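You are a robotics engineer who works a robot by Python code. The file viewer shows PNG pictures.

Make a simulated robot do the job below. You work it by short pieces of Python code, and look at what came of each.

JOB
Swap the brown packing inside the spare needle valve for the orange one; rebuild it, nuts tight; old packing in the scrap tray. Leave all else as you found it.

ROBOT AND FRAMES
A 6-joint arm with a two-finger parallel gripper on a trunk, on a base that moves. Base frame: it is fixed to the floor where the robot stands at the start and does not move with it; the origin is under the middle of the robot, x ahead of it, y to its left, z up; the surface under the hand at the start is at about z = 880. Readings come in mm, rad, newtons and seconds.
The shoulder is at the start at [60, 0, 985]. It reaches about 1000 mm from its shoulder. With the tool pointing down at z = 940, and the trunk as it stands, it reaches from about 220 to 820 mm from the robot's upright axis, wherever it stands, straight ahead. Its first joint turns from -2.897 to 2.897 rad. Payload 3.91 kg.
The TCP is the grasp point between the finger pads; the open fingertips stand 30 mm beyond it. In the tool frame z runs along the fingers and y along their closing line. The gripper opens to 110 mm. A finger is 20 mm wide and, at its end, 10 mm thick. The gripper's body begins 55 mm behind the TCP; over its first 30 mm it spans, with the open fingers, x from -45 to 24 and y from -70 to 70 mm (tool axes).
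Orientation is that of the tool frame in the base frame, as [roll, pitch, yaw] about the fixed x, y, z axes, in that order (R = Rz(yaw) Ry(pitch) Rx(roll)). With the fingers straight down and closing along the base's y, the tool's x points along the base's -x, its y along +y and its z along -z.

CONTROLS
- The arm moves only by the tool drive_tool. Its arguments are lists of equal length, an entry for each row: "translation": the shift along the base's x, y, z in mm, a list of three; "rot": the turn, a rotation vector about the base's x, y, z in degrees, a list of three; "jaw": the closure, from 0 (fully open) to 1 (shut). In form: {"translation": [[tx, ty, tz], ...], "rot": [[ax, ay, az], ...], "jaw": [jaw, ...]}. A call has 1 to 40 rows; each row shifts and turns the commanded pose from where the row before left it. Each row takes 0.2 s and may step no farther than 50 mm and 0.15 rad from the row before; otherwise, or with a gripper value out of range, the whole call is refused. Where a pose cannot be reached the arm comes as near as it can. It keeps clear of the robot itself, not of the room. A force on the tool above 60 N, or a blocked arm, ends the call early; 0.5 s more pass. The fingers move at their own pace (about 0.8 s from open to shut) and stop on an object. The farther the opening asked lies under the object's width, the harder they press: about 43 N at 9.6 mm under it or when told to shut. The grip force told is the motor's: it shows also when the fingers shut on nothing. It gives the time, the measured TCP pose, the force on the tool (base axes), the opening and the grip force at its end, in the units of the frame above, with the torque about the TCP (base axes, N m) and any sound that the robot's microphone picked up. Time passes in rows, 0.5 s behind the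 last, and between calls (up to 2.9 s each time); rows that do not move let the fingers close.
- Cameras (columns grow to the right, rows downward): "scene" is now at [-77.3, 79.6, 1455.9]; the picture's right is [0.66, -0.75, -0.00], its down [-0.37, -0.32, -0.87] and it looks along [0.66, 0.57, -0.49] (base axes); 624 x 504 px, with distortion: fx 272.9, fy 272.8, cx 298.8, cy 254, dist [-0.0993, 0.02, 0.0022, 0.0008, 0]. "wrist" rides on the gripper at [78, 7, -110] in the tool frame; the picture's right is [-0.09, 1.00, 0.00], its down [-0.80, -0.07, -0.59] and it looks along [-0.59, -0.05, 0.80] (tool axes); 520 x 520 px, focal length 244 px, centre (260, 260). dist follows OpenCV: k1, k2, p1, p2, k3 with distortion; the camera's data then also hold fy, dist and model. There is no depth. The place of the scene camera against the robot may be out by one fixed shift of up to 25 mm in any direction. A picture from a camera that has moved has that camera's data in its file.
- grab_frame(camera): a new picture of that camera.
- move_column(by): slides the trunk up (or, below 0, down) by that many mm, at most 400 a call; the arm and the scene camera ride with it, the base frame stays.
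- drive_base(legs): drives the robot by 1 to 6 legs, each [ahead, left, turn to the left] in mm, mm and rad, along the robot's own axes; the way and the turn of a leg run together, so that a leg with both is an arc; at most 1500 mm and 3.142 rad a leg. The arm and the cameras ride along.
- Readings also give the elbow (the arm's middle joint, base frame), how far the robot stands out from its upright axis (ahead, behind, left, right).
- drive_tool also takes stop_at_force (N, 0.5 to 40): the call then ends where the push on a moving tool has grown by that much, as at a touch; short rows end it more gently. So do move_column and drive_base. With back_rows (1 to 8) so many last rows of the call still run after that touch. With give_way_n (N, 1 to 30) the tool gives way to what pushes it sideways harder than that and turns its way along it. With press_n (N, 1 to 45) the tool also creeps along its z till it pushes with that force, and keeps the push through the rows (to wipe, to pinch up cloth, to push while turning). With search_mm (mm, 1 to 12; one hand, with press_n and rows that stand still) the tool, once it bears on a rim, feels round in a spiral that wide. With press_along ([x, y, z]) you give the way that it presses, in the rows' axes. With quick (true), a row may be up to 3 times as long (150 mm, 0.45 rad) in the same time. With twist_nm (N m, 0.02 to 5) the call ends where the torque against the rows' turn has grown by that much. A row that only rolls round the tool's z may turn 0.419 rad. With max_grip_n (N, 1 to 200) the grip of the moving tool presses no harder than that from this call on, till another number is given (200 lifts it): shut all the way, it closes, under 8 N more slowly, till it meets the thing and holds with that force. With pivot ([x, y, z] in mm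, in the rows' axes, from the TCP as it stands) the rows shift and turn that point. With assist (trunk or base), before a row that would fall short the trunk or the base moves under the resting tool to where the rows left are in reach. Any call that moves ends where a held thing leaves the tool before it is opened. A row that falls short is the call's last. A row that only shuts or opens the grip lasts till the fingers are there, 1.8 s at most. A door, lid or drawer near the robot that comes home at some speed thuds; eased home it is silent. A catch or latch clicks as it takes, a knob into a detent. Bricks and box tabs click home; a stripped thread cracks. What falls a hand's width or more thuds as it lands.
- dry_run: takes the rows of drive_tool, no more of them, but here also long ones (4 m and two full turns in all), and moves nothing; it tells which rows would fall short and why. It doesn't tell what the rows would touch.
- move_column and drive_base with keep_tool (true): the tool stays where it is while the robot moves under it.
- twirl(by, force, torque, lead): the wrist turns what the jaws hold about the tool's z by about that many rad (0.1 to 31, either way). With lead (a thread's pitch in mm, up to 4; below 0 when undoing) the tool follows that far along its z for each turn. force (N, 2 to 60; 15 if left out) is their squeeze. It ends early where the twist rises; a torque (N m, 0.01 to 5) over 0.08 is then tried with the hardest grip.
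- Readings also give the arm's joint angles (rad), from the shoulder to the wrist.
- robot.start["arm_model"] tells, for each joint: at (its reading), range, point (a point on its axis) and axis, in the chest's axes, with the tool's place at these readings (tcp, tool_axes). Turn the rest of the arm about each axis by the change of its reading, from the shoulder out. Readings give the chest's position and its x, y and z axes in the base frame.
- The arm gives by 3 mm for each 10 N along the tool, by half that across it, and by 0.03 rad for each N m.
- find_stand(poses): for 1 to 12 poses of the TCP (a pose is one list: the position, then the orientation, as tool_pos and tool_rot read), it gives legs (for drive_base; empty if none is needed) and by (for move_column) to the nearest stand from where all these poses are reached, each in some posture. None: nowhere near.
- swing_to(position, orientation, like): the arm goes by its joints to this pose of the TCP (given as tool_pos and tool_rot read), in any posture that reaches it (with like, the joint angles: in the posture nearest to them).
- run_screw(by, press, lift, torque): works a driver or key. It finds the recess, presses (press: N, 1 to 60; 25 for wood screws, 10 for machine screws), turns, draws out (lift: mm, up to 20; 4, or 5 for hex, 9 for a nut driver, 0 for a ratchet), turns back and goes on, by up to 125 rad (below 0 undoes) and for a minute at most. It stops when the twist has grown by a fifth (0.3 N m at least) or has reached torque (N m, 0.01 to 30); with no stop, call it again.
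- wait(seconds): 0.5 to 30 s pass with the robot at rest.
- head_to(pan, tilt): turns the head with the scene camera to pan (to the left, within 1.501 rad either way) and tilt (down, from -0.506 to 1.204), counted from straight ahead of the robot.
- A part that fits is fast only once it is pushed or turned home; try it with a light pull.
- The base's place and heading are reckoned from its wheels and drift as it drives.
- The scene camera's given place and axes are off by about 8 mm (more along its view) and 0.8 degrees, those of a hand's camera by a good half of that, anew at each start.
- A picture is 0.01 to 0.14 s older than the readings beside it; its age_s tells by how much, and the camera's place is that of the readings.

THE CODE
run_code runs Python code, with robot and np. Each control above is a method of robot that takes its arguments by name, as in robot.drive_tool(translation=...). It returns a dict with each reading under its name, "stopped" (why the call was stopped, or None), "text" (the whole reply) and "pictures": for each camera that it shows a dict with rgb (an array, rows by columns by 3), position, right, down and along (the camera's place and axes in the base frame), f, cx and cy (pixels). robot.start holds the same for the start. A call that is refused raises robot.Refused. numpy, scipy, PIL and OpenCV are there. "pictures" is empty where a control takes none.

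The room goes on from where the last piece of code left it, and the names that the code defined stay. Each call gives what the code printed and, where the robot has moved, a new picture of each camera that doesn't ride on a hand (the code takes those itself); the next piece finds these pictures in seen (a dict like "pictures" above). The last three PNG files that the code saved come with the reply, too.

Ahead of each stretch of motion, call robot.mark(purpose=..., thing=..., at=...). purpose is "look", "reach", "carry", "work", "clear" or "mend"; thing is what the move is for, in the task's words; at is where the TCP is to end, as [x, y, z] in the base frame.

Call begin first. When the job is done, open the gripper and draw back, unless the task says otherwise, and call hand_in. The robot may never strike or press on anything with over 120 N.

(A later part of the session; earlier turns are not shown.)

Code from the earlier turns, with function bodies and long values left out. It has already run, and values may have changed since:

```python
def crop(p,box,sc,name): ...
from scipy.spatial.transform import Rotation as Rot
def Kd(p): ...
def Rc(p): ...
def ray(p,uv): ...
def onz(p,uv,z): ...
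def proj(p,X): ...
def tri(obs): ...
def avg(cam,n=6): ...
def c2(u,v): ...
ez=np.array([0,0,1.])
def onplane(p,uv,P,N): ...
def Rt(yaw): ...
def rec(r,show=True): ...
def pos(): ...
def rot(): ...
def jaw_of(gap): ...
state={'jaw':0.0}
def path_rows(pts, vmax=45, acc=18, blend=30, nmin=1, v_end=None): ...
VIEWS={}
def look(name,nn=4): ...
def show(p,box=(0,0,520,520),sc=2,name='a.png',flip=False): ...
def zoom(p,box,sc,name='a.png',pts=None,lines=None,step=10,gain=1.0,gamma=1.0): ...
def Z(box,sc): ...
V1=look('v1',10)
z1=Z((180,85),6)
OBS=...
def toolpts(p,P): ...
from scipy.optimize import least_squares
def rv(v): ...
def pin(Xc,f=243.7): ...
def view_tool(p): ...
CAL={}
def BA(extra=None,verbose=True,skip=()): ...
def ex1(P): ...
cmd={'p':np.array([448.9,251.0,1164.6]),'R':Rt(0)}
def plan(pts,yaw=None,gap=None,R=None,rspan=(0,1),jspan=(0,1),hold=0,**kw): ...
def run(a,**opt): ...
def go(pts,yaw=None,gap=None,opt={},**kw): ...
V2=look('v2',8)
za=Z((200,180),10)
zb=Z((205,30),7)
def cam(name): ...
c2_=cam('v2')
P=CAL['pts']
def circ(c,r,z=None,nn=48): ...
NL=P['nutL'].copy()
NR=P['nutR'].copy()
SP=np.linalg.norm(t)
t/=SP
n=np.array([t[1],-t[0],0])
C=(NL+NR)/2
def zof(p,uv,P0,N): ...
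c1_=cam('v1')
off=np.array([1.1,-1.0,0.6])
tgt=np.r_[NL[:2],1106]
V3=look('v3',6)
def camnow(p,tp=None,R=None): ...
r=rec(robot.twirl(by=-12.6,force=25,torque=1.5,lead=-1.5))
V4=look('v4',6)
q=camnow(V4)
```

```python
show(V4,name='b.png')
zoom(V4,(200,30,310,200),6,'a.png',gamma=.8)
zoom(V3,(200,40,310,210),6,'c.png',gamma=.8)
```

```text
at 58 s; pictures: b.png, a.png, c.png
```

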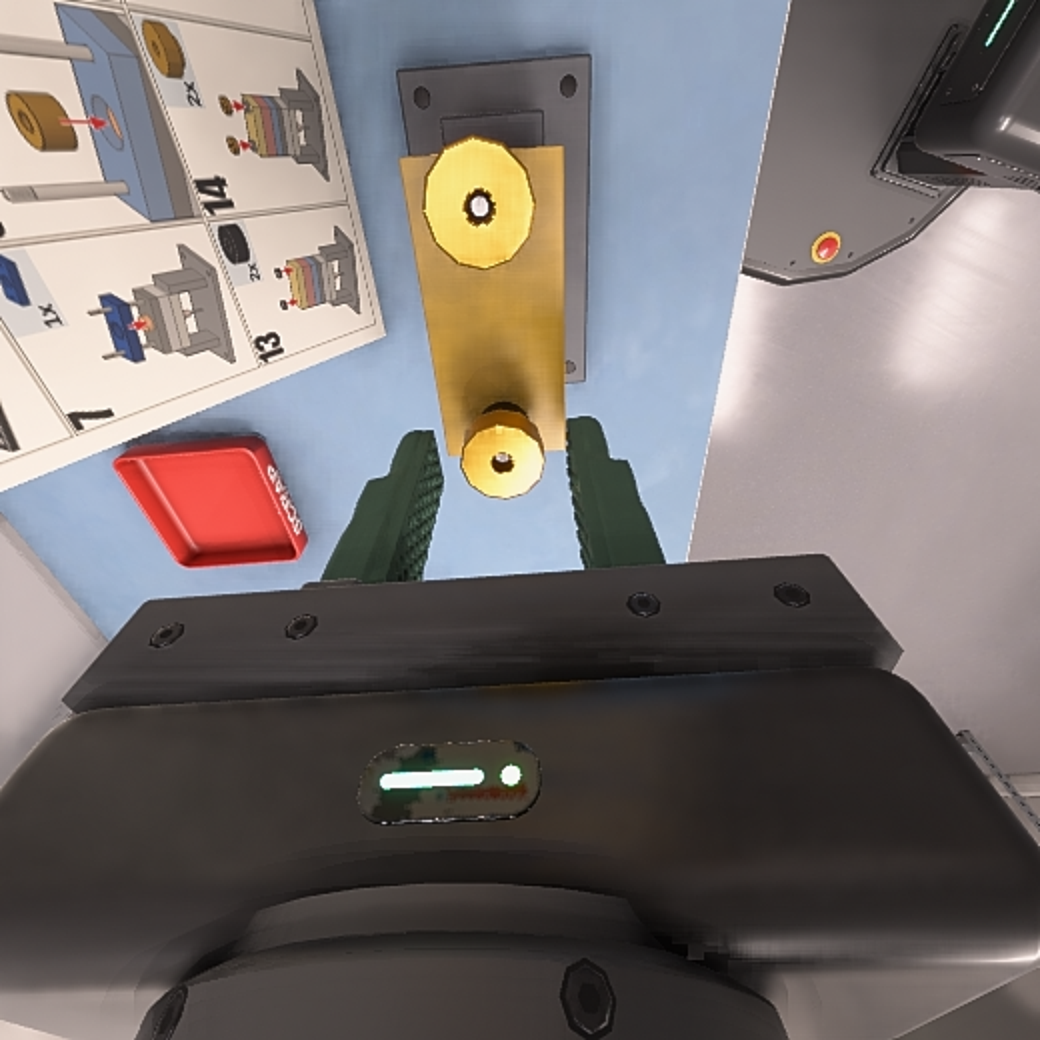

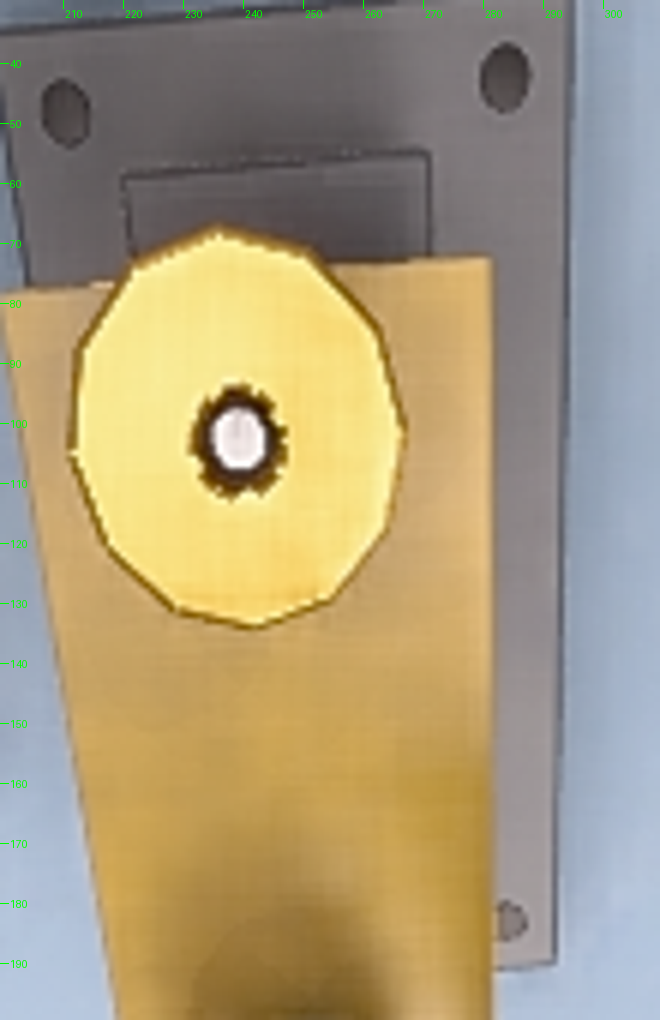

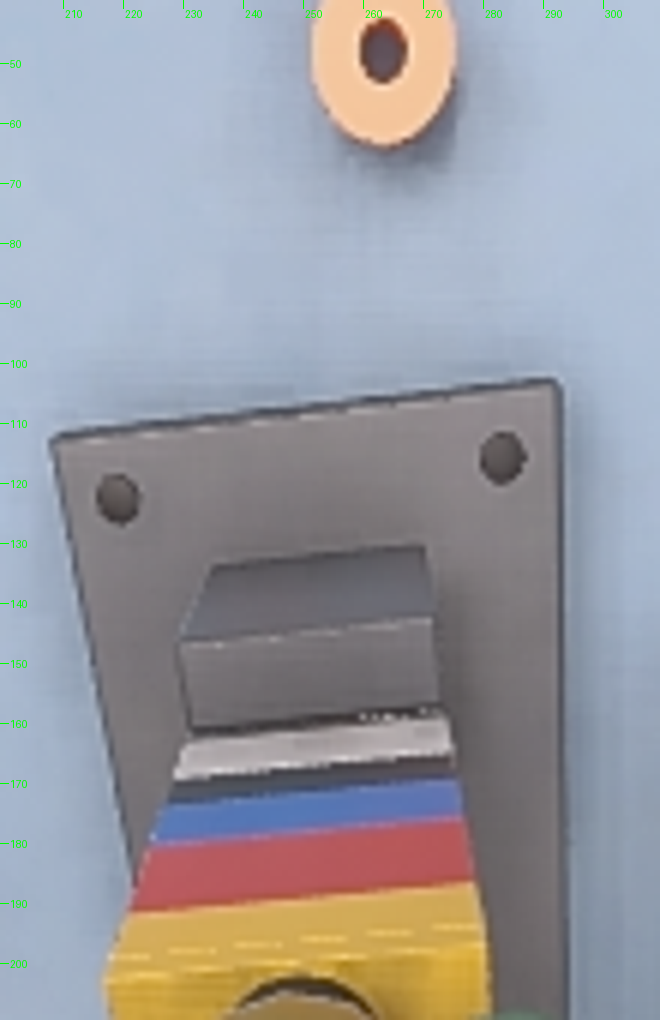

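```python
z4=Z((200,30),6);z3=Z((200,40),6);z4b=Z((170,150),7);z3b=Z((190,170),8)
OBS['sBR']['v4']=z4(66,113);OBS['sFR']['v4']=z4(505,78);OBS['sFL']['v4']=z4(507,920);OBS['nutR']['v4']=z4(239,440)
OBS['yFR']['v4']=z4(492,257);OBS['yFL']['v4']=z4b(792,525)
OBS['sFL']['v3']=z3(119,499);OBS['sBL']['v3']=z3(502,458);OBS['orange']['v3']=z3(383,50)
OBS['nutL']['v3']=z3b(477,501);OBS['yFL']['v3']=z3b(217,272)
OBS['yBL']={'v2':za(801,68),'v3':z3b(729,220),'v4':z4b(380,547)}
OBS['yBR']={'v2':za(839,948),'v4':z4(1,290)}
OBS['studL']['v3']=z3b(477,485);OBS['studL']['v4']=z4b(569,549)
OBS['bFL']['v3']=z3(52,440);OBS['bBL']['v3']=z3(560,383);OBS['bFL']['v4']=z4(556,964)
OBS['upFL']={'v2':zb(199,797),'v3':z3(179,644),'v1':z1(750,318)}
OBS['upBL']={'v2':zb(471,768),'v3':z3(434,617)}
def ex2(P): return ex1(P)+[(P['yFL'][2]-P[k][2])/.3 for k in('yBL','yBR')]+[(P['upFL'][2]-P['upBL'][2])/.3,(P['bFL'][2]-P['bBL'][2])/.3]
BA(ex2)
P=CAL['pts'];NL=P['nutL'].copy();NR=P['nutR'].copy()
t=(NL-NR);t[2]=0;SP=np.linalg.norm(t);t/=SP;n=np.array([t[1],-t[0],0]);C=(NL+NR)/2;C[2]=0
print(SP,np.degrees(np.arctan2(n[1],n[0])),C)
print('nut top now',onplane(cam('v4'),z4b(569,569),NL,t))
for k in P: print(k,((P[k]-C)@n).round(1),((P[k]-C)@t).round(1),P[k][2].round(1))
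```

```text
he [  74.908   12.368 -113.584] [-0.376  0.338  0.148] sd [0.573 0.303 0.65 ] [0.077 0.128 0.112] fw [9.37 0.8 ] scene [-8.23   6.288 10.076] [-0.692 -0.02   0.114]
fing 0.6836504892320932
sFR [452.8 182.5 890.8] sd [0.5 0.6 1.5] {}
sFL [409.2 321.2 890.8] sd [0.5 0.5 1.5] {}
sBL [481.2 343.9 890.9] sd [0.5 0.5 1.5] {}
sBR [525.3 205.3 890.8] sd [0.6 0.6 1.5] {}
nutL [ 456.9  295.4 1088. ] sd [0.4 0.4 0.8] {}
nutR [ 477.2  231.  1088.2] sd [0.4 0.4 0.8] {}
orange [445.4 397.2 895.6] sd [0.5 0.7 2.2] {}
yFL [ 433.1  299.  1063.6] sd [0.4 0.4 0.7] {}
yFR [ 459.6  214.2 1063.5] sd [0.4 0.5 0.8] {}
cube [490.6 584.  922.7] sd [1.9 4.4 5. ] {}
bFL [395.2 328.4 889.7] sd [0.6 0.5 1.8] {}
bBL [488.6 358.  889.7] sd [0.6 0.6 1.8] {'v1': (0.0, 0.8)}
studL [ 457.   295.5 1085.9] sd [0.3 0.4 0.7] {}
yBL [ 474.5  312.1 1063.6] sd [0.4 0.4 0.7] {}
yBR [ 500.9  226.9 1063.4] sd [0.5 0.5 0.8] {}
upFL [429.5 313.3 962.7] sd [0.5 0.5 1.6] {}
upBL [469.1 326.1 962.7] sd [0.5 0.5 1.6] {}
v1 [-0.06 -0.05  0.36] [-0.05  0.   -0.01] [ 448.1  251.4 1165. ]
v2 [0.18 0.06 0.37] [-0.01 -0.06  0.05] [ 456.4  296.6 1134.8]
v3 [ 0.24 -0.02 -0.3 ] [-0.    0.02 -0.02] [ 457.8  295.  1106.9]
v4 [-0.07 -0.21 -0.5 ] [ 0.01 -0.06 -0.01] [ 457.3  296.1 1110.5]
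w0 [-0.29  0.21  0.03] [0.05 0.06 0.07] [ 452.6 -125.9 1234.2]
67.58267470807122 17.47744745881555 [467.014 263.196   0.   ]
nut top now [ 457.082  295.496 1089.816]
sFR -37.8 -72.8 890.8
sFL -37.7 72.7 890.8
sBL 37.8 72.7 890.9
sBR 38.2 -72.7 890.8
nutL -0.0 33.8 1088.0
nutR -0.0 -33.8 1088.2
orange 19.6 134.3 895.6
yFL -21.6 44.3 1063.6
yFR -21.7 -44.5 1063.5
cube 118.8 298.9 922.7
bFL -48.9 83.8 889.7
bBL 49.1 83.9 889.7
studL 0.1 33.9 1085.9
yBL 21.8 44.4 1063.6
yBR 21.5 -44.8 1063.4
upFL -20.7 59.0 962.7
upBL 20.9 59.3 962.7
at 58 s; pictures: none, as the robot has not moved
```

```python
r=rec(robot.twirl(by=-31,force=15,torque=1.0,lead=-1.0));print(r['text'])
V5=look('v5',6);q=camnow(V5);print(q['tp'])
zoom(V5,(170,150,340,295),7,'a.png',lines=[proj(q,circ(NL,13.2)),proj(q,circ(NL,3.7))])
```

```text
t 127.0 pos [458.1, 295.7, 1120.5] rxy/yaw [   0.66   -0.29 -170.15] F [0.1, -0.8, -0.5] T [0.0, -0.04, -0.01] gap 26.5 gf 12.3 stop it has come off its thread and is still held
t: 127.0
tool_pos: [458.1, 295.7, 1120.5]
tool_rot: [3.13, 0.005, 0.172]
contact_force: [0.1, -0.8, -0.5]
torque: [0.0, -0.04, -0.01]
finger_gap: 26.5
finger_force: 12.3
joint angles: [-0.775, 0.433, 0.0, 1.201, -0.009, 1.518, -2.539]
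elbow: [155.0, 91.8, 1394.1]
trunk travel left (down, up): [-400.0, 140.0]
robot x, y, heading: [0.0, 0.5, 0.005]
stands out: [559.0, 280.0, 393.0, 280.0]
chest position: [-0.3, 1.8, 985.0]
chest axes: [[1.0, 0.0, -0.0008], [0.0, 1.0, -0.001], [0.0008, 0.001, 1.0]]
head pan, tilt: [0.716, 0.506]
fingers rolled: -17.104
strokes: 6
stopped: it has come off its thread and is still held
[ 456.872  296.079 1119.713]
at 127 s; pictures: scene, a.png
```

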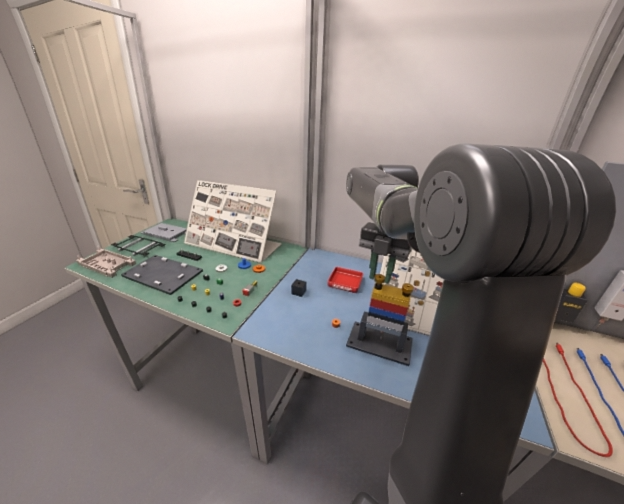

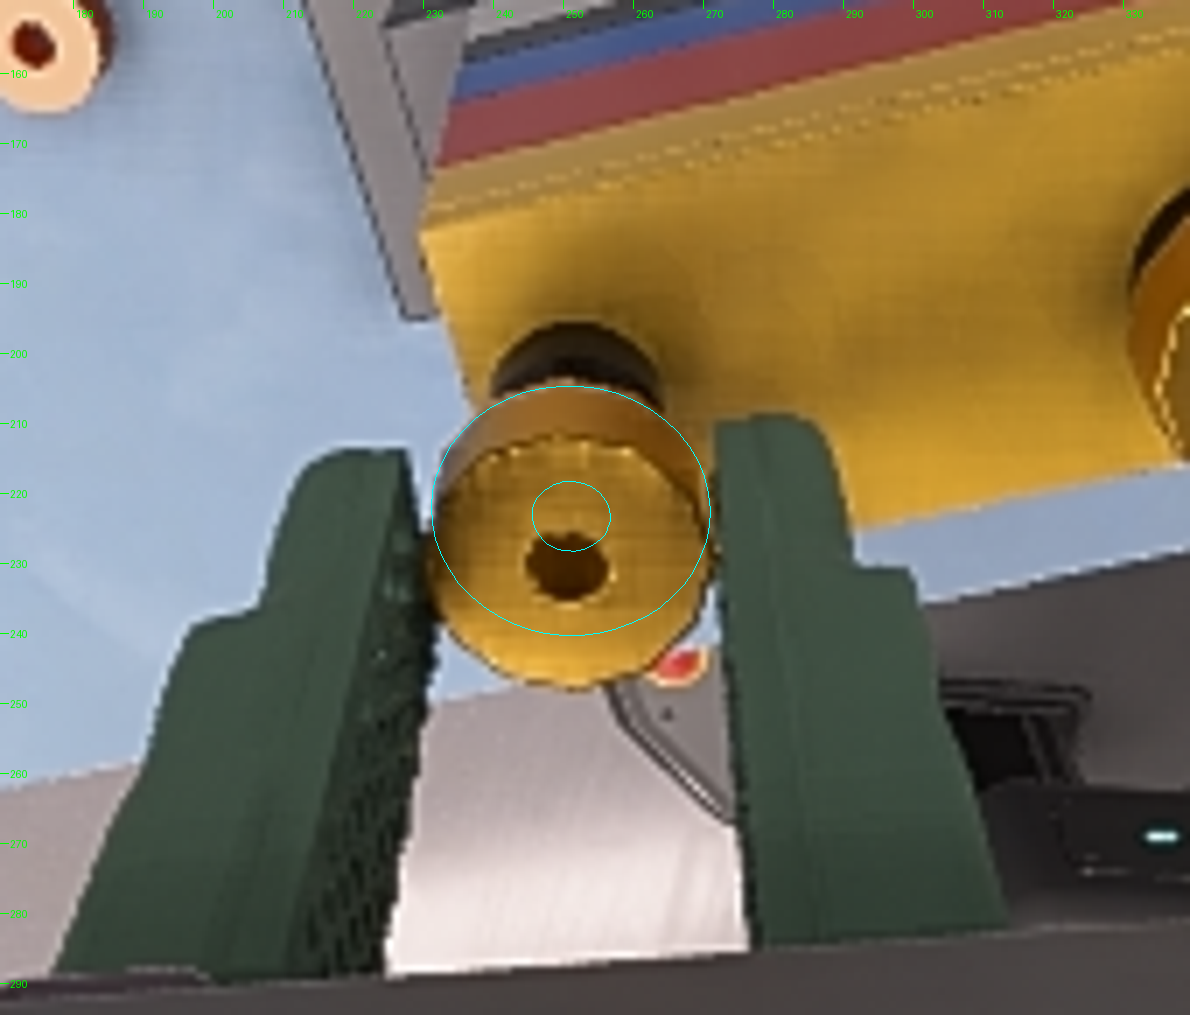

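```python
YAW=17.48-90
def W(nn,tt,z): return C+n*nn+t*tt+ez*z
def NT(X): X=np.array(X);return np.array([(X-C)@n,(X-C)@t,X[2]])
def plan(pts,yaw=None,gap=None,R=None,rspan=(0,1),jat=0,hold=0,dyaw=None,**kw):
    p0=cmd['p']; Rg=R if R is not None else (Rt(yaw) if yaw is not None else cmd['R'])
    r_=Rot.from_matrix(Rg@cmd['R'].T).as_rotvec()
    if dyaw is not None: r_=np.array([0,0,np.radians(dyaw)])
    nmin=kw.pop('nmin',1)
    while True:
        Q,s=path_rows([p0]+list(pts),nmin=nmin,**kw)
        u=np.clip((s-rspan[0])/(rspan[1]-rspan[0]),0,1); du=np.diff(np.r_[0,u])
        if np.linalg.norm(r_)*du.max()<=0.147: break
        nmin=len(Q)+1
    j0=state['jaw'];j1=j0 if gap is None else jaw_of(gap)
    tr=np.diff(np.vstack([p0,Q]),axis=0).tolist();ro=(np.degrees(r_)[None]*du[:,None]).tolist();jw=[j1 if x>=jat else j0 for x in s]
    for i in range(hold): tr.append([0,0,0]);ro.append([0,0,0]);jw.append(j1)
    return dict(translation=tr,rot=ro,jaw=[float(j) for j in jw])
def boxpts(x,y,z,k=5): return np.array([[a,b,c] for a in np.linspace(*x,k) for b in np.linspace(*y,k+4) for c in np.linspace(*z,3)])
BODY=np.vstack([boxpts((-45,24),(-70,70),(-85,-55)),boxpts((-50,45),(-85,85),(-160,-85)),boxpts((45,110),(-25,45),(-150,-90))])
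OBST={'stack':((-22,22),(-45,45),(880,1064)),'studs':((-14,14),(-48,48),(880,1089)),'upr':((-21,21),(-60,60),(880,963)),'base':((-49,49),(-84,84),(880,890)),'cube':((97,141),(277,321),(880,925))}
for i,zz in enumerate(range(880,1140,20)): OBST['card%d'%i]=((82+(zz-880)*.54,260),(-375,50),(880,zz+20))
def clear(a,held=None):
    p=cmd['p'].copy();R=cmd['R'].copy();best={}
    for i,(d,q,j) in enumerate(zip(a['translation'],a['rot'],a['jaw'])):
        for f in (.5,.5):
            p=p+np.array(d)*f;R=rv(np.radians(q)*f)@R;g=max(55*(1-j),13)
            parts={'body':BODY,'fing':np.vstack([boxpts((-10,10),(s*g,s*(g+12)),(-55,30),3) for s in(-1,1)])}
            if held is not None: parts['held']=held
            for pn,Pp in parts.items():
                X=p+Pp@R.T-C;Y=np.c_[X@n,X@t,X[:,2]]
                for k,b in OBST.items():
                    b=np.array(b);dd=np.linalg.norm(np.maximum(np.maximum(b[:,0]-Y,Y-b[:,1]),0),axis=1).min()
                    kk=(pn,k[:4])
                    if dd<best.get(kk,(1e9,))[0]: best[kk]=(round(float(dd),1),i)
    print('rows',len(a['jaw']),'near:',{k:v for k,v in best.items() if v[0]<30})
def resync(p=None,level=True):
    if p is None: p=look('tmp',1)
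    tp,R=view_tool(p);y=np.degrees(np.arctan2(-R[1,0],-R[0,0]))
    cmd['p']=tp.copy();cmd['R']=Rt(y) if level else R;return tp,y
print(resync(V5)); state['jaw']=1.0
SPOT={'nutL':(-105,130),'nutR':(-105,175),'spL':(-105,218),'spR':(-105,255),'blk':(-105,292),'brass':(-105,330),'yel':(-35,222),'red':(-35,322),'blue':(40,232)}
tgt=W(*SPOT['nutL'],926)
a=plan([cmd['p']+[0,0,28],W(-105,130,1135),tgt],dyaw=-125,rspan=(.05,.85),blend=[14,70]);clear(a)
print(robot.dry_run(**a)['text'])
robot.mark(purpose='carry',thing='left nut',at=W(*SPOT['nutL'],915).tolist())
r=run(a)
V=look('v6',6);show(V)
```

```text
(array([ 456.872,  296.079, 1119.713]), np.float64(-170.12824357127454))
rows 21 near: {('fing', 'stac'): (28.0, 0), ('fing', 'stud'): (3.0, 0)}
every row is in reach
t 131.6 pos [327.9, 354.5, 927.8] rxy/yaw [ 0.66 -0.23 65.12] F [-0.4, -0.1, -0.7] T [0.01, 0.01, -0.01] gap 25.7 gf 40.7 stop None
   cmd [327.8 355.7 926. ] meas-cmd [ 0.1 -1.2  1.8] [0.49 0.51 0.25]
at 132 s; pictures: scene, a.png
```

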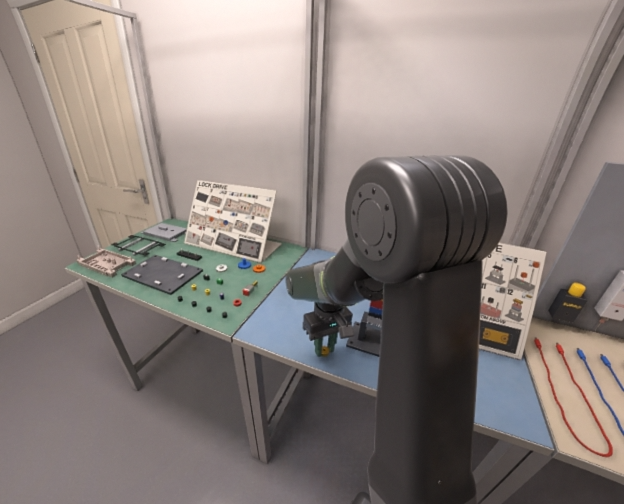

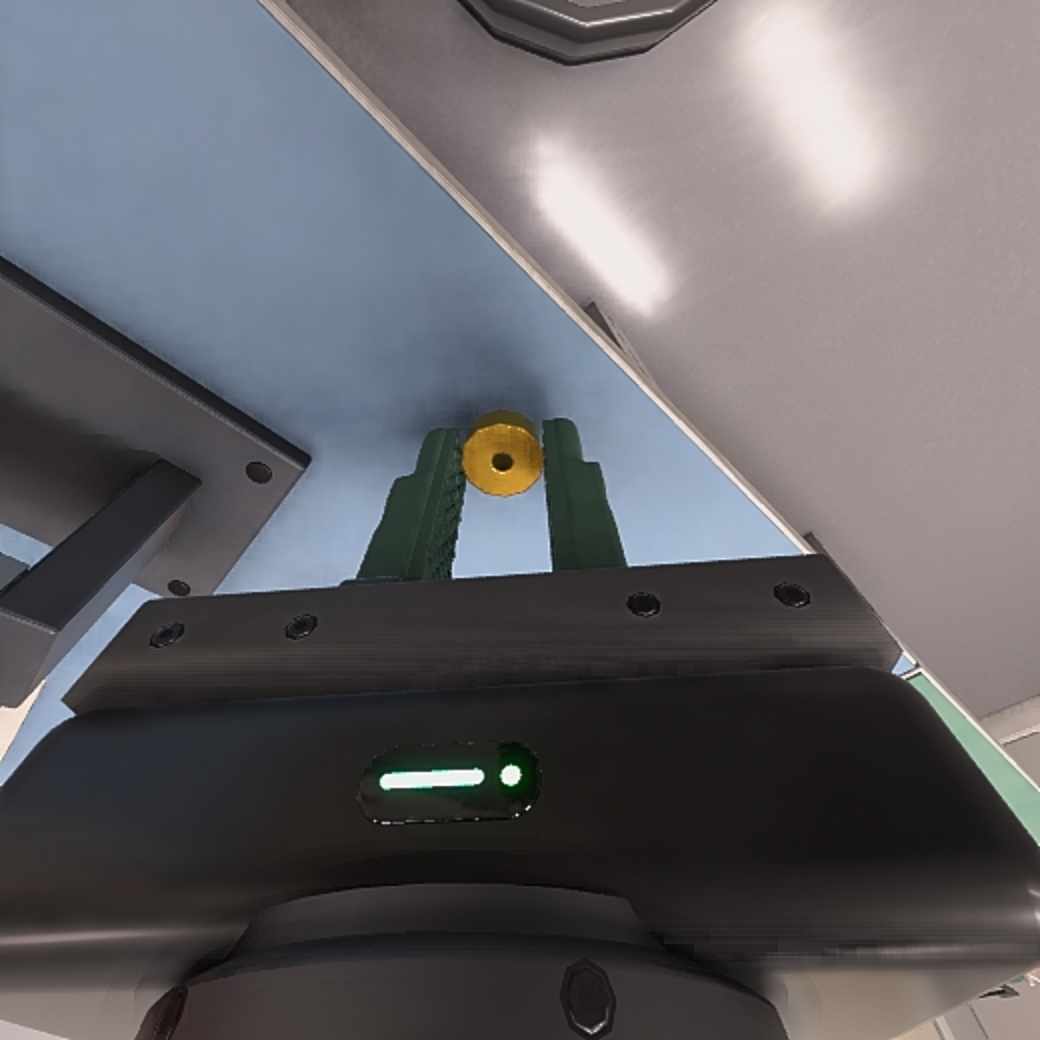

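```python
resync(V,level=False)
def touch(dz,step=1.5,f=4,**opt):
    N=int(np.ceil(abs(dz)/step))
    a=dict(translation=[[0,0,dz/N]]*N,rot=[[0,0,0]]*N,jaw=[state['jaw']]*N)
    r=robot.drive_tool(**a,stop_at_force=f,**opt);rec(r)
    if r['stopped']:
        p=look('tmp',1);tp,R=view_tool(p);cmd['p'][2]=tp[2]-0.3*max(r['contact_force'][2],0);print('   at',tp.round(1),NT(tp).round(1))
    else: cmd['p'][2]+=dz
    return r
r=touch(-17);print(r['text'])
V=look('v7',6);zoom(V,(170,150,340,295),7,'a.png')
```

```text
t 133.8 pos [326.0, 355.3, 918.6] rxy/yaw [ 0.66 -0.23 65.12] F [-0.1, 0.3, 0.2] T [0.0, -0.02, -0.02] gap 25.7 gf 40.4 stop stopped in row 8: the force on the tool changed by as much as was asked; the commanded pose now lies on the row's line, as far along as the tool got
   at [326.6 355.1 918.7] [-106.3  129.8  918.7]
t: 133.8
tool_pos: [326.0, 355.3, 918.6]
tool_rot: [3.13, 0.004, -2.005]
contact_force: [-0.1, 0.3, 0.2]
torque: [0.0, -0.02, -0.02]
finger_gap: 25.7
finger_force: 40.4
joint angles: [-1.066, 0.539, 0.0, 1.669, 0.016, 0.927, -0.079]
elbow: [146.1, 156.5, 1380.7]
joints allow a turn about the tool's z of: [2.967, -2.793]
trunk travel left (down, up): [-400.0, 140.0]
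robot x, y, heading: [0.0, 0.5, 0.005]
stands out: [388.0, 280.0, 442.0, 280.0]
chest position: [-0.8, 2.1, 984.9]
chest axes: [[1.0, 0.0, -0.0003], [0.0, 1.0, -0.0013], [0.0003, 0.0013, 1.0]]
head pan, tilt: [0.716, 0.506]
stopped in row 8: the force on the tool changed by as much as was asked; the commanded pose now lies on the row's line, as far along as the tool got
at 134 s; pictures: scene, a.png
```

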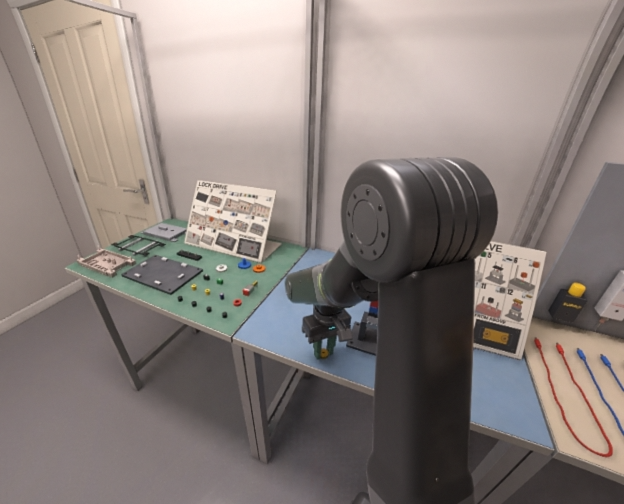

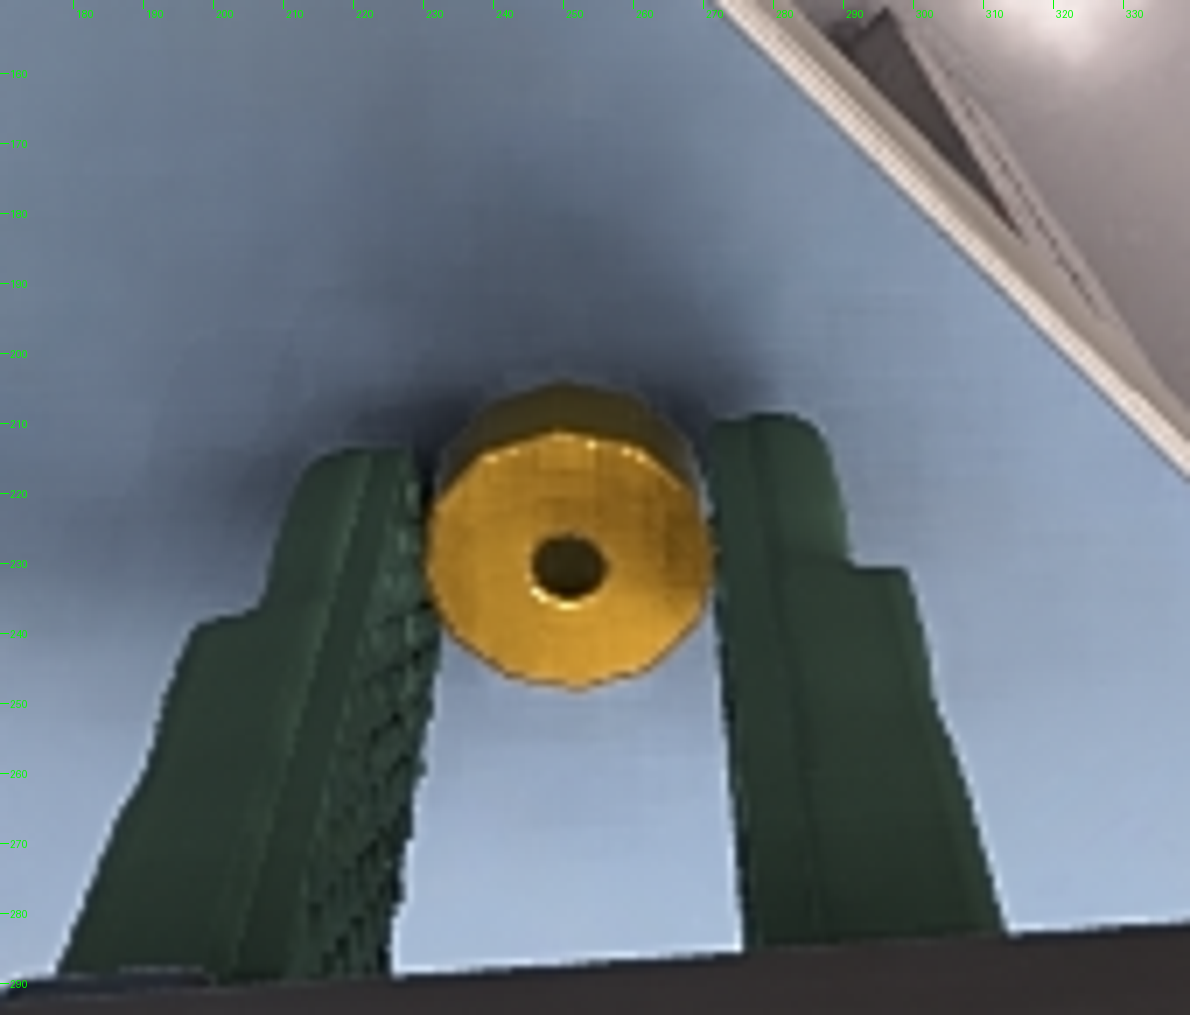

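```python
def fit_circle_px(p,c0,r,z,show_name=None): pass
PLACED={'nutL':dict(tp=view_tool(V)[0],R=view_tool(V)[1],view=V)}
def prefix(a,gap,k=1):
    j=jaw_of(gap)
    return dict(translation=[[0,0,0]]*k+a['translation'],rot=[[0,0,0]]*k+a['rot'],jaw=[j]*k+a['jaw'])
state['jaw']=jaw_of(36)
tgt=np.r_[NR[:2],1126]
a=prefix(plan([W(-105,130,1150),W(0,-33.8,1150),tgt],yaw=YAW,rspan=(.12,.95),blend=[70,25]),36);clear(a)
robot.mark(purpose='reach',thing='right nut',at=np.r_[NR[:2],1107].tolist())
r=run(a)
V=look('v8',6);q=camnow(V);print(q['tp'],NT(q['tp']))
zoom(V,(180,50,330,295),5,'a.png',lines=[proj(q,circ(NR,13.2)),proj(q,circ(NR,3.7)),proj(q,circ(NL,2,1086))],gamma=.8)
```

```text
rows 23 near: {('fing', 'stud'): (8.1, 22)}
t 139.2 pos [476.6, 230.0, 1126.0] rxy/yaw [ -0.15   0.06 -72.91] F [-0.6, 0.5, -0.3] T [-0.02, 0.0, 0.01] gap 35.7 gf 0.0 stop None
   cmd [ 477.2  231.  1126. ] meas-cmd [-0.6 -1.   0. ] [ 0.01  0.16 -0.39]
[ 476.356  230.771 1126.026] [  -0.828  -33.734 1126.026]
at 139 s; pictures: scene, a.png
```

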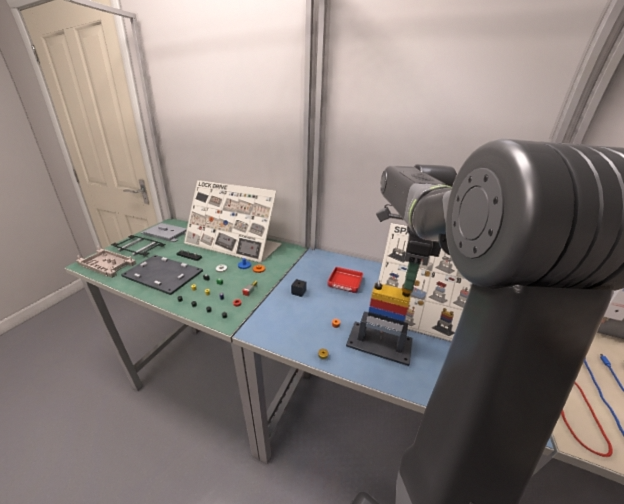

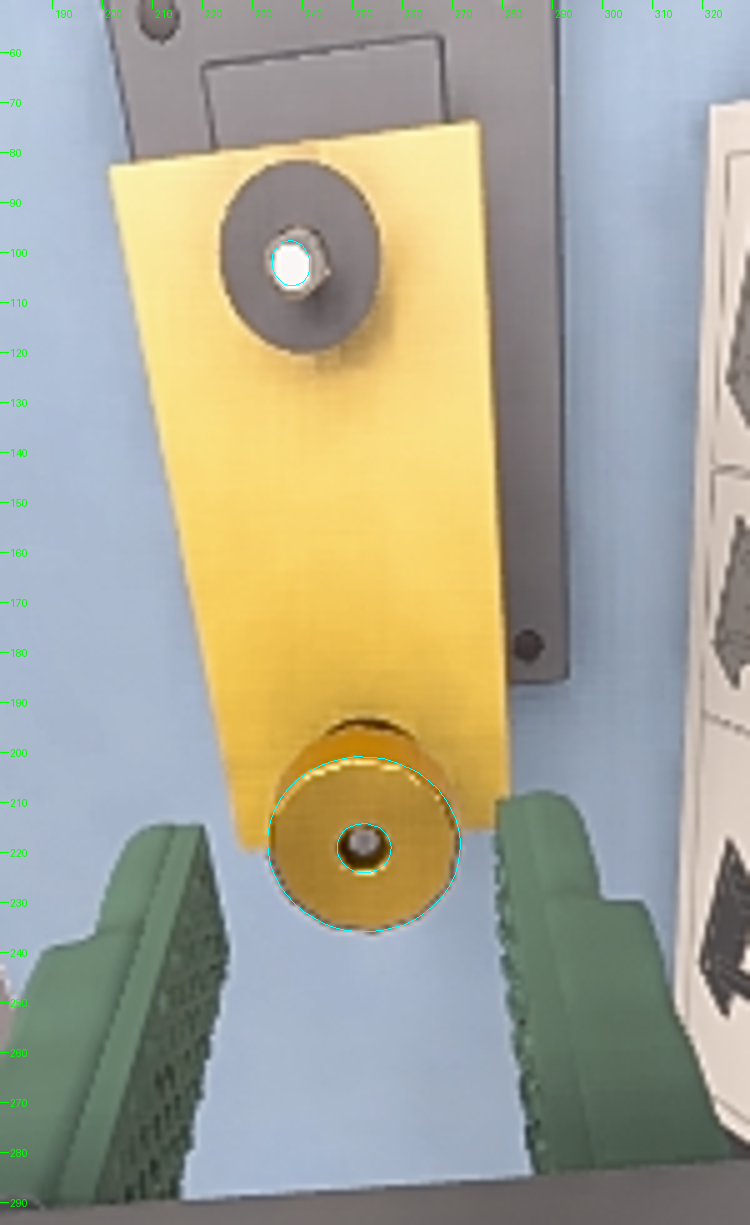

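```python
tgt=np.r_[NR[:2],1107.5]
r=go([cmd['p']+(tgt-q['tp'])],acc=10)
robot.mark(purpose='work',thing='right nut',at=np.r_[NR[:2],1118].tolist())
r=rec(robot.twirl(by=-31,force=20,torque=1.5,lead=-1.0));print(r['text'])
V=look('v9',6);q=camnow(V);print(q['tp'],NT(q['tp']))
zoom(V,(170,150,340,295),7,'a.png',lines=[proj(q,circ(NR,13.2)),proj(q,circ(NR,3.7))])
```

```text
t 140.2 pos [478.7, 230.3, 1105.3] rxy/yaw [ -0.26   0.   -72.74] F [-0.4, 0.5, -0.9] T [-0.02, -0.01, 0.0] gap 35.7 gf 0.1 stop None
   cmd [ 478.   231.2 1107.5] meas-cmd [ 0.7 -0.9 -2.2] [-0.08  0.25 -0.22]
t 201.3 pos [478.6, 230.7, 1109.5] rxy/yaw [   0.03    0.4  -172.84] F [0.2, 0.0, 0.5] T [-0.03, -0.02, -0.01] gap 41.0 gf 0.2 stop None
t: 201.3
tool_pos: [478.6, 230.7, 1109.5]
tool_rot: [3.141, -0.007, 0.125]
contact_force: [0.2, 0.0, 0.5]
mean force: [0.01, -0.01, -0.41]
torque: [-0.03, -0.02, -0.01]
finger_gap: 41.0
finger_force: 0.2
joint angles: [-0.642, 0.391, 0.0, 1.283, -0.005, 1.461, -2.623]
elbow: [152.8, 68.2, 1402.9]
trunk travel left (down, up): [-400.0, 140.0]
robot x, y, heading: [0.0, 0.5, 0.005]
stands out: [580.0, 280.0, 332.0, 280.0]
chest position: [-0.4, 1.6, 985.0]
chest axes: [[1.0, 0.0, -0.0007], [0.0, 1.0, -0.0008], [0.0007, 0.0008, 1.0]]
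head pan, tilt: [0.716, 0.506]
fingers rolled: -17.104
strokes: 6
[ 478.15   230.879 1109.78 ] [   0.916  -34.17  1109.78 ]
at 201 s; pictures: scene, a.png
```

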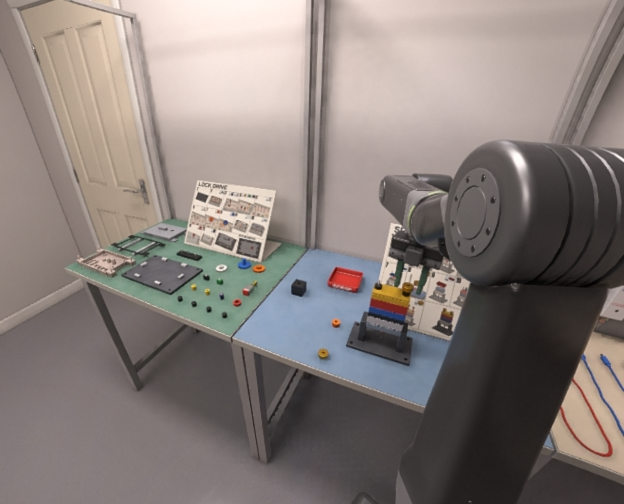

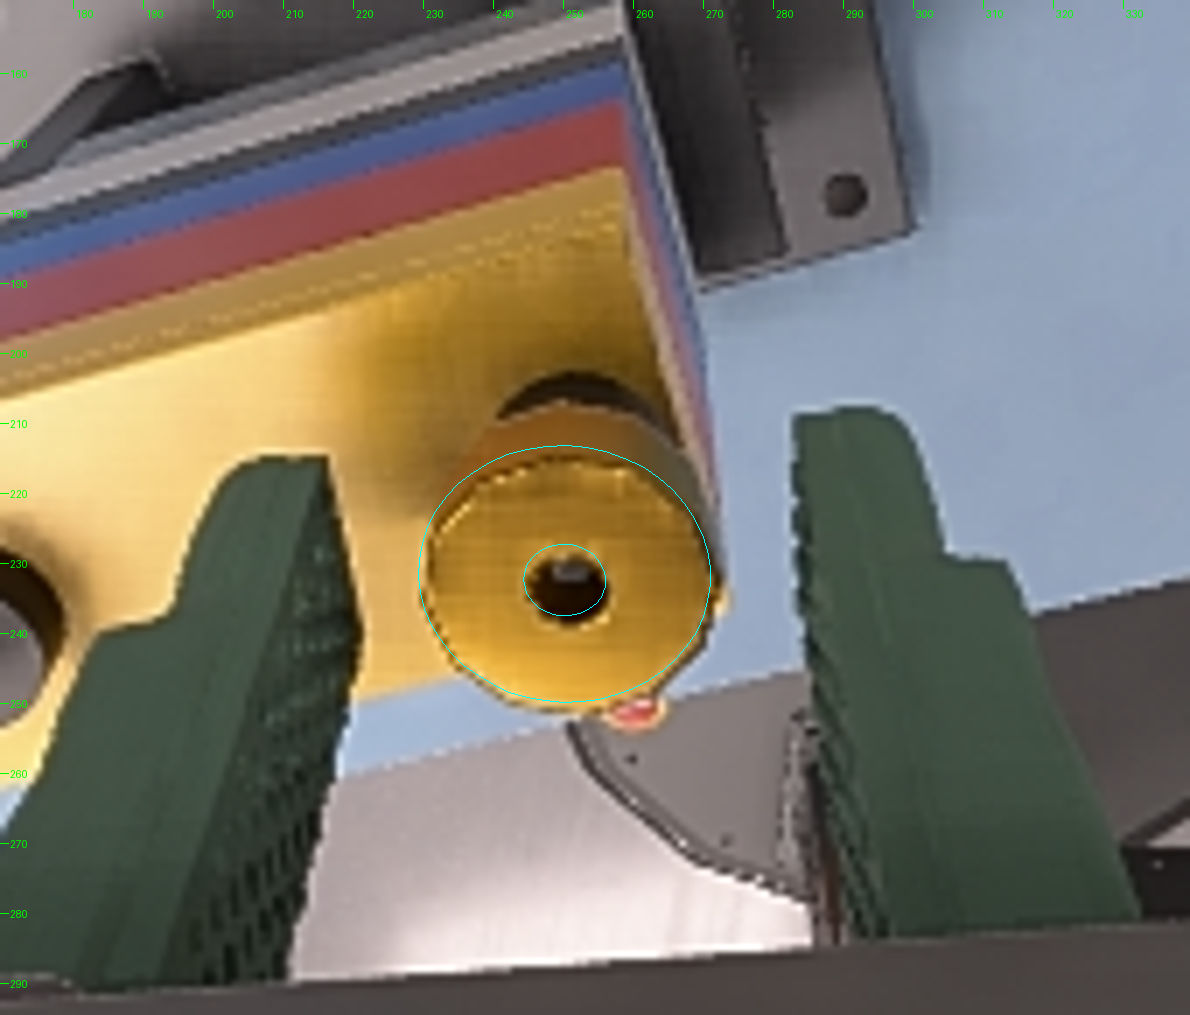

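```python
r=rec(robot.twirl(by=-31,force=15,torque=1.0,lead=-1.0));print(r['text'])
V=look('v10',6);q=camnow(V);print(q['tp'],NT(q['tp']))
zoom(V,(170,150,340,295),7,'a.png',lines=[proj(q,circ(NR,13.2)),proj(q,circ(NR,3.7))])
```

```text
t 272.9 pos [476.7, 230.1, 1113.9] rxy/yaw [   0.21    0.06 -173.12] F [0.7, -0.3, -0.3] T [-0.01, 0.03, 0.04] gap 41.5 gf 0.0 stop None
t: 272.9
tool_pos: [476.7, 230.1, 1113.9]
tool_rot: [3.138, -0.001, 0.12]
contact_force: [0.7, -0.3, -0.3]
mean force: [-0.12, -0.07, -0.4]
torque: [-0.01, 0.03, 0.04]
finger_gap: 41.5
finger_force: 0.0
joint angles: [-0.642, 0.389, 0.0, 1.272, -0.003, 1.478, -2.62]
elbow: [153.4, 72.3, 1400.1]
trunk travel left (down, up): [-400.0, 140.0]
robot x, y, heading: [0.0, 0.5, 0.005]
stands out: [579.0, 280.0, 332.0, 280.0]
chest position: [-0.5, 1.6, 985.0]
chest axes: [[1.0, 0.0, -0.0007], [0.0, 1.0, -0.0008], [0.0007, 0.0008, 1.0]]
head pan, tilt: [0.716, 0.506]
fingers rolled: -15.708
strokes: 6
[ 476.257  230.334 1113.775] [  -1.054  -34.122 1113.775]
at 273 s; pictures: scene, a.png
```

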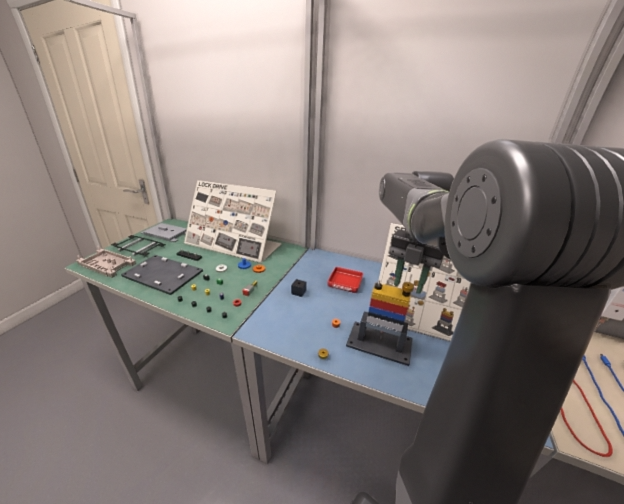

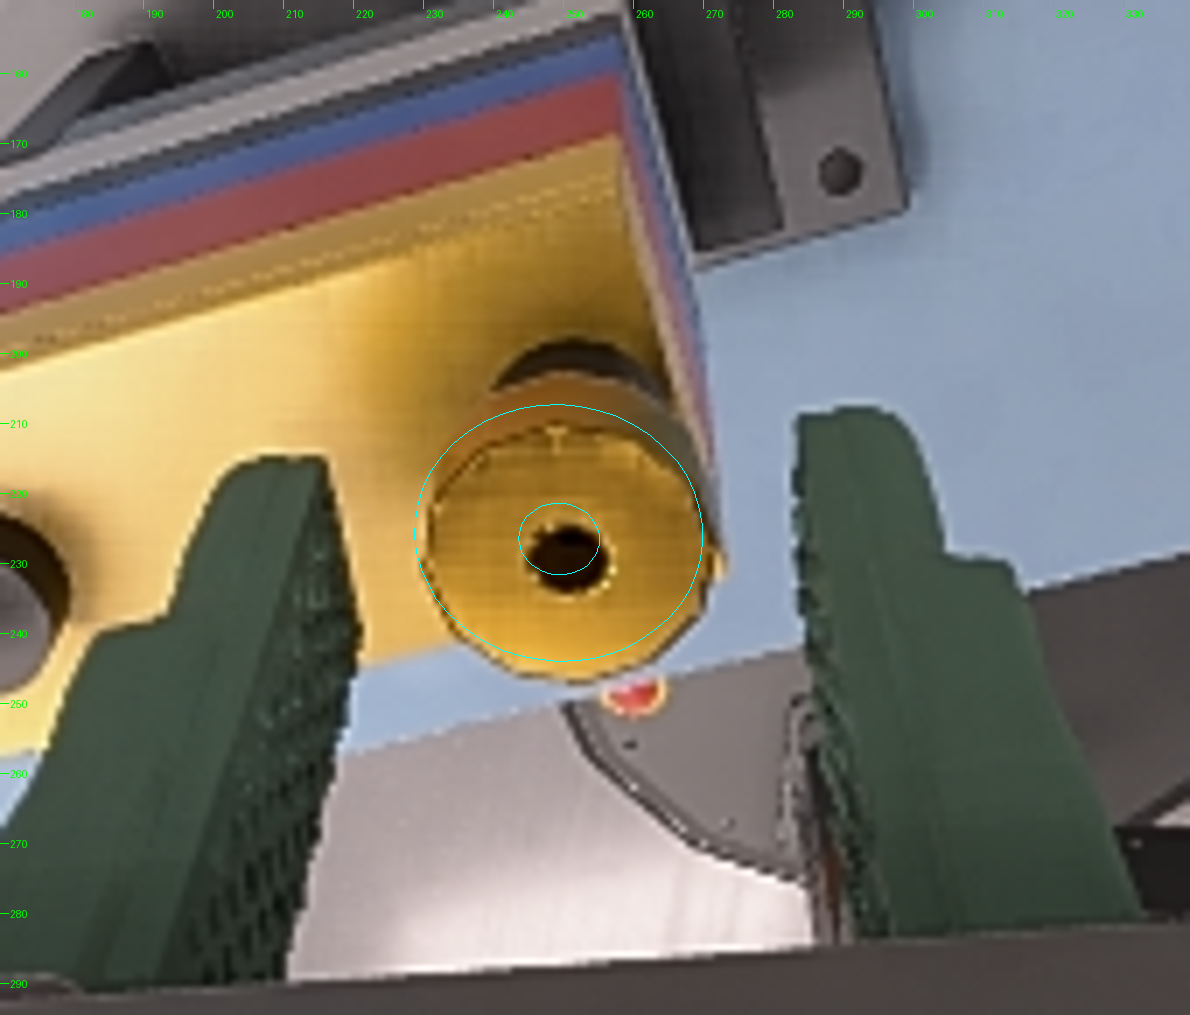

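```python
def pnp(p,pairs,sig=.4):
    tp0,R0_=view_tool(p)
    X=np.array([a for a,b in pairs]);uv=np.array([b for a,b in pairs])
    def res(x):
        R=rv(x[3:])@R0_;tp=tp0+x[:3]
        e=pin((X-(tp+R@CAL['hp']))@(R@CAL['hR']))-uv
        return np.r_[e.ravel()/sig,x[:3]/.7,x[3:]/.002]
    s=least_squares(res,np.zeros(6),loss='soft_l1',f_scale=2);x=s.x
    print('pnp corr',x[:3].round(2),np.degrees(x[3:]).round(2),'res',(res(x)[:-6]*sig).round(1))
    return camnow(p,tp0+x[:3],rv(x[3:])@R0_)
zq=Z((170,150),7)
for nm,s_,yb,hole in [('v9',(845,195),(623,224),(569,590)),('v10',(840,172),(619,192),(570,559))]:
    q=pnp(VIEWS[nm],[(P['sFR'],zq(*s_)),(P['yBR'],zq(*yb))])
    print(nm,onplane(q,zq(*hole),NR,n),NT(q['tp']))
q=pnp(V5,[(P['yBL'],zq(420,233)),(P['orange'],zq(34,45))]);print(onplane(q,zq(568,566),NL,n))
```

```text
pnp corr [-0.55  0.45  0.18] [ 0.01 -0.02  0.01] res [ 0.  -0.2 -0.1  0.2]
v9 [ 477.165  230.957 1091.026] [   0.524  -33.579 1109.959]
pnp corr [-0.22  0.78  0.07] [ 0.02 -0.02  0.01] res [ 0.  -0.1 -0.2  0.1]
v10 [ 477.257  230.666 1092.444] [  -1.027  -33.31  1113.845]
pnp corr [-0.05  0.16 -0.06] [0.   0.07 0.03] res [-0.  -0.2  0.   0.3]
[ 456.76   295.764 1097.433]
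at 273 s; pictures: none, as the robot has not moved
```

```python
resync(VIEWS['v10'],level=False);cmd['p']=W(-1.03,-33.3,1113.8)
robot.mark(purpose='work',thing='right nut',at=np.r_[NR[:2],1122].tolist())
d=W(0,-33.8,1112.8)-cmd['p']
r=run(dict(translation=[d.tolist(),[0,0,0]],rot=[[0,0,0]]*2,jaw=[jaw_of(41),1.0]))
r=touch(9,step=2.2,f=8)
V=look('v11',6);q=camnow(V);print(q['tp'],NT(q['tp']))
zoom(V,(170,150,340,295),7,'a.png',lines=[proj(q,circ(NR,13.2)),proj(q,circ(NR,3.7))])
```

```text
t 274.0 pos [477.0, 231.5, 1112.2] rxy/yaw [   0.21    0.06 -173.12] F [0.2, 1.3, 0.0] T [0.01, 0.02, 0.01] gap 25.8 gf 42.7 stop None
   cmd [ 477.2  231.  1112.8] meas-cmd [-0.2  0.5 -0.6] [ 0.02 -0.04 -0.05]
t 275.2 pos [477.1, 231.6, 1112.5] rxy/yaw [   0.21    0.06 -173.12] F [-0.5, -0.3, -0.2] T [0.03, -0.01, 0.0] gap 25.8 gf 42.3 stop stopped in row 3: the force on the tool changed by as much as was asked; the commanded pose now lies on the row's line, as far along as the tool got
   at [ 477.6  231.4 1112.2] [   0.6  -33.6 1112.2]
[ 477.636  231.35  1112.203] [   0.567  -33.566 1112.203]
at 275 s; pictures: scene, a.png
```

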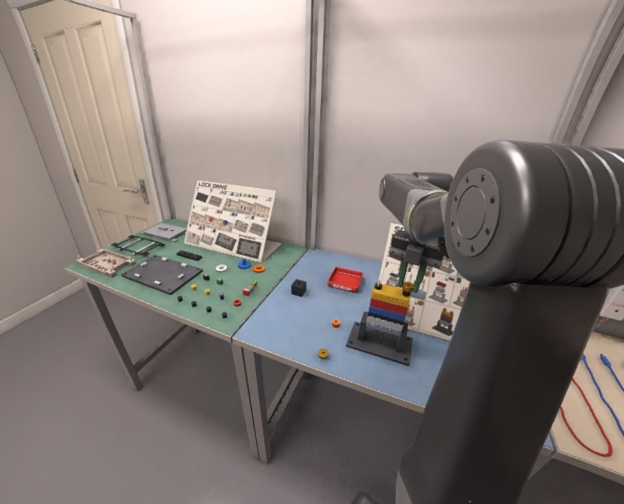

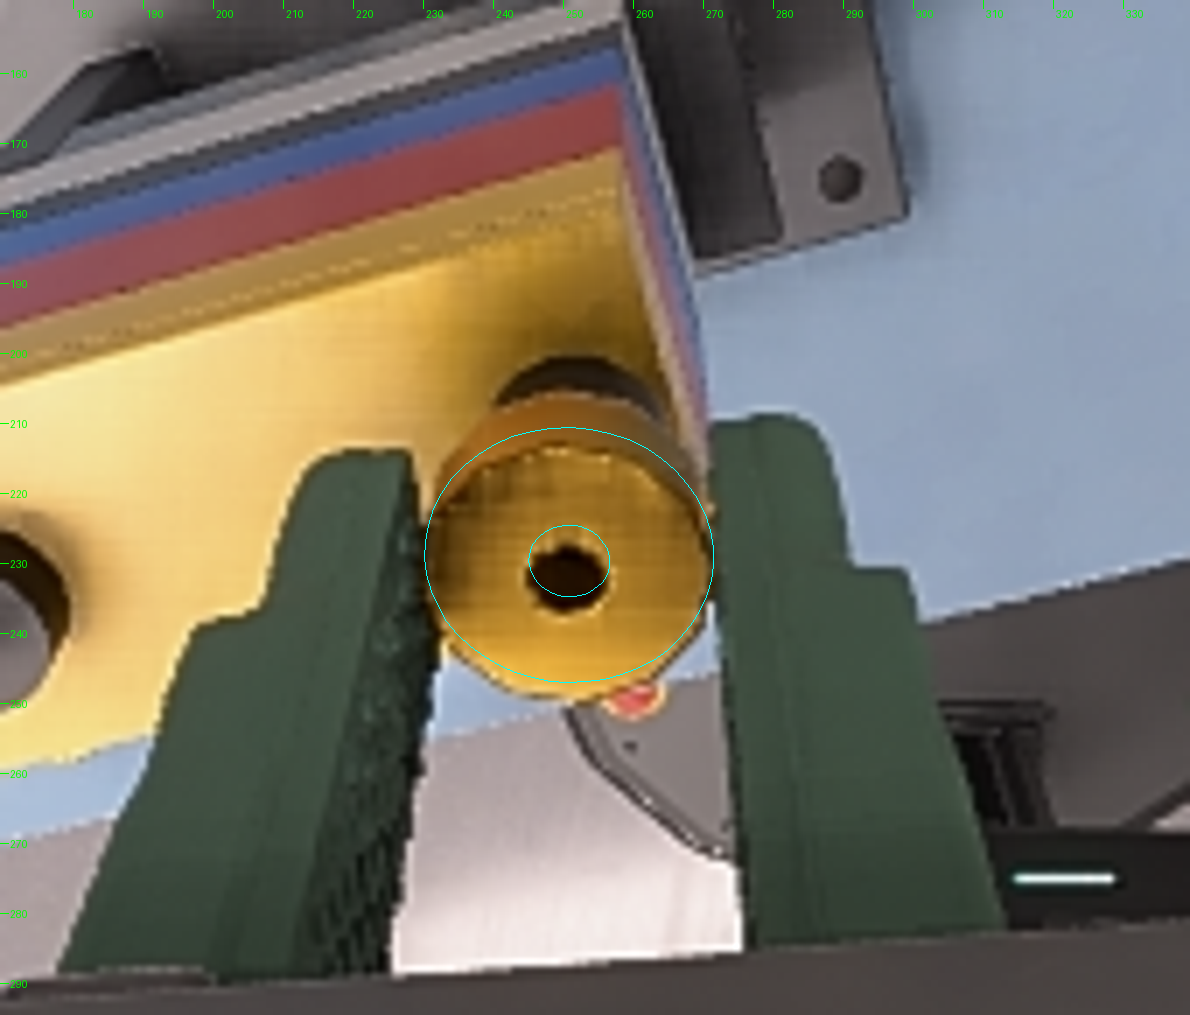

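```python
r=rec(robot.twirl(by=-12.6,force=20,torque=1.0,lead=-1.0));print(r['text'])
V=look('v12',6);q=camnow(V);print(q['tp'],NT(q['tp']))
zoom(V,(170,150,340,295),7,'a.png',lines=[proj(q,circ(NR,13.2)),proj(q,circ(NR,3.7))])
```

```text
t 290.6 pos [477.8, 230.8, 1117.3] rxy/yaw [   0.32    0.   -172.78] F [-0.7, -0.7, 0.2] T [-0.02, -0.02, -0.01] gap 26.3 gf 21.1 stop it has come off its thread and is still held
t: 290.6
tool_pos: [477.8, 230.8, 1117.3]
tool_rot: [3.136, 0.0, 0.126]
contact_force: [-0.7, -0.7, 0.2]
torque: [-0.02, -0.02, -0.01]
finger_gap: 26.3
finger_force: 21.1
joint angles: [-0.644, 0.391, 0.0, 1.262, -0.005, 1.491, -2.623]
elbow: [154.7, 72.6, 1403.5]
trunk travel left (down, up): [-400.0, 140.0]
robot x, y, heading: [0.0, 0.5, 0.005]
stands out: [580.0, 280.0, 333.0, 280.0]
chest position: [-0.4, 1.5, 985.0]
chest axes: [[1.0, 0.0, -0.0007], [0.0, 1.0, -0.0007], [0.0007, 0.0007, 1.0]]
head pan, tilt: [0.716, 0.506]
fingers rolled: -3.142
strokes: 2
stopped: it has come off its thread and is still held
[ 477.371  231.275 1117.222] [   0.292  -33.558 1117.222]
at 291 s; pictures: scene, a.png
```

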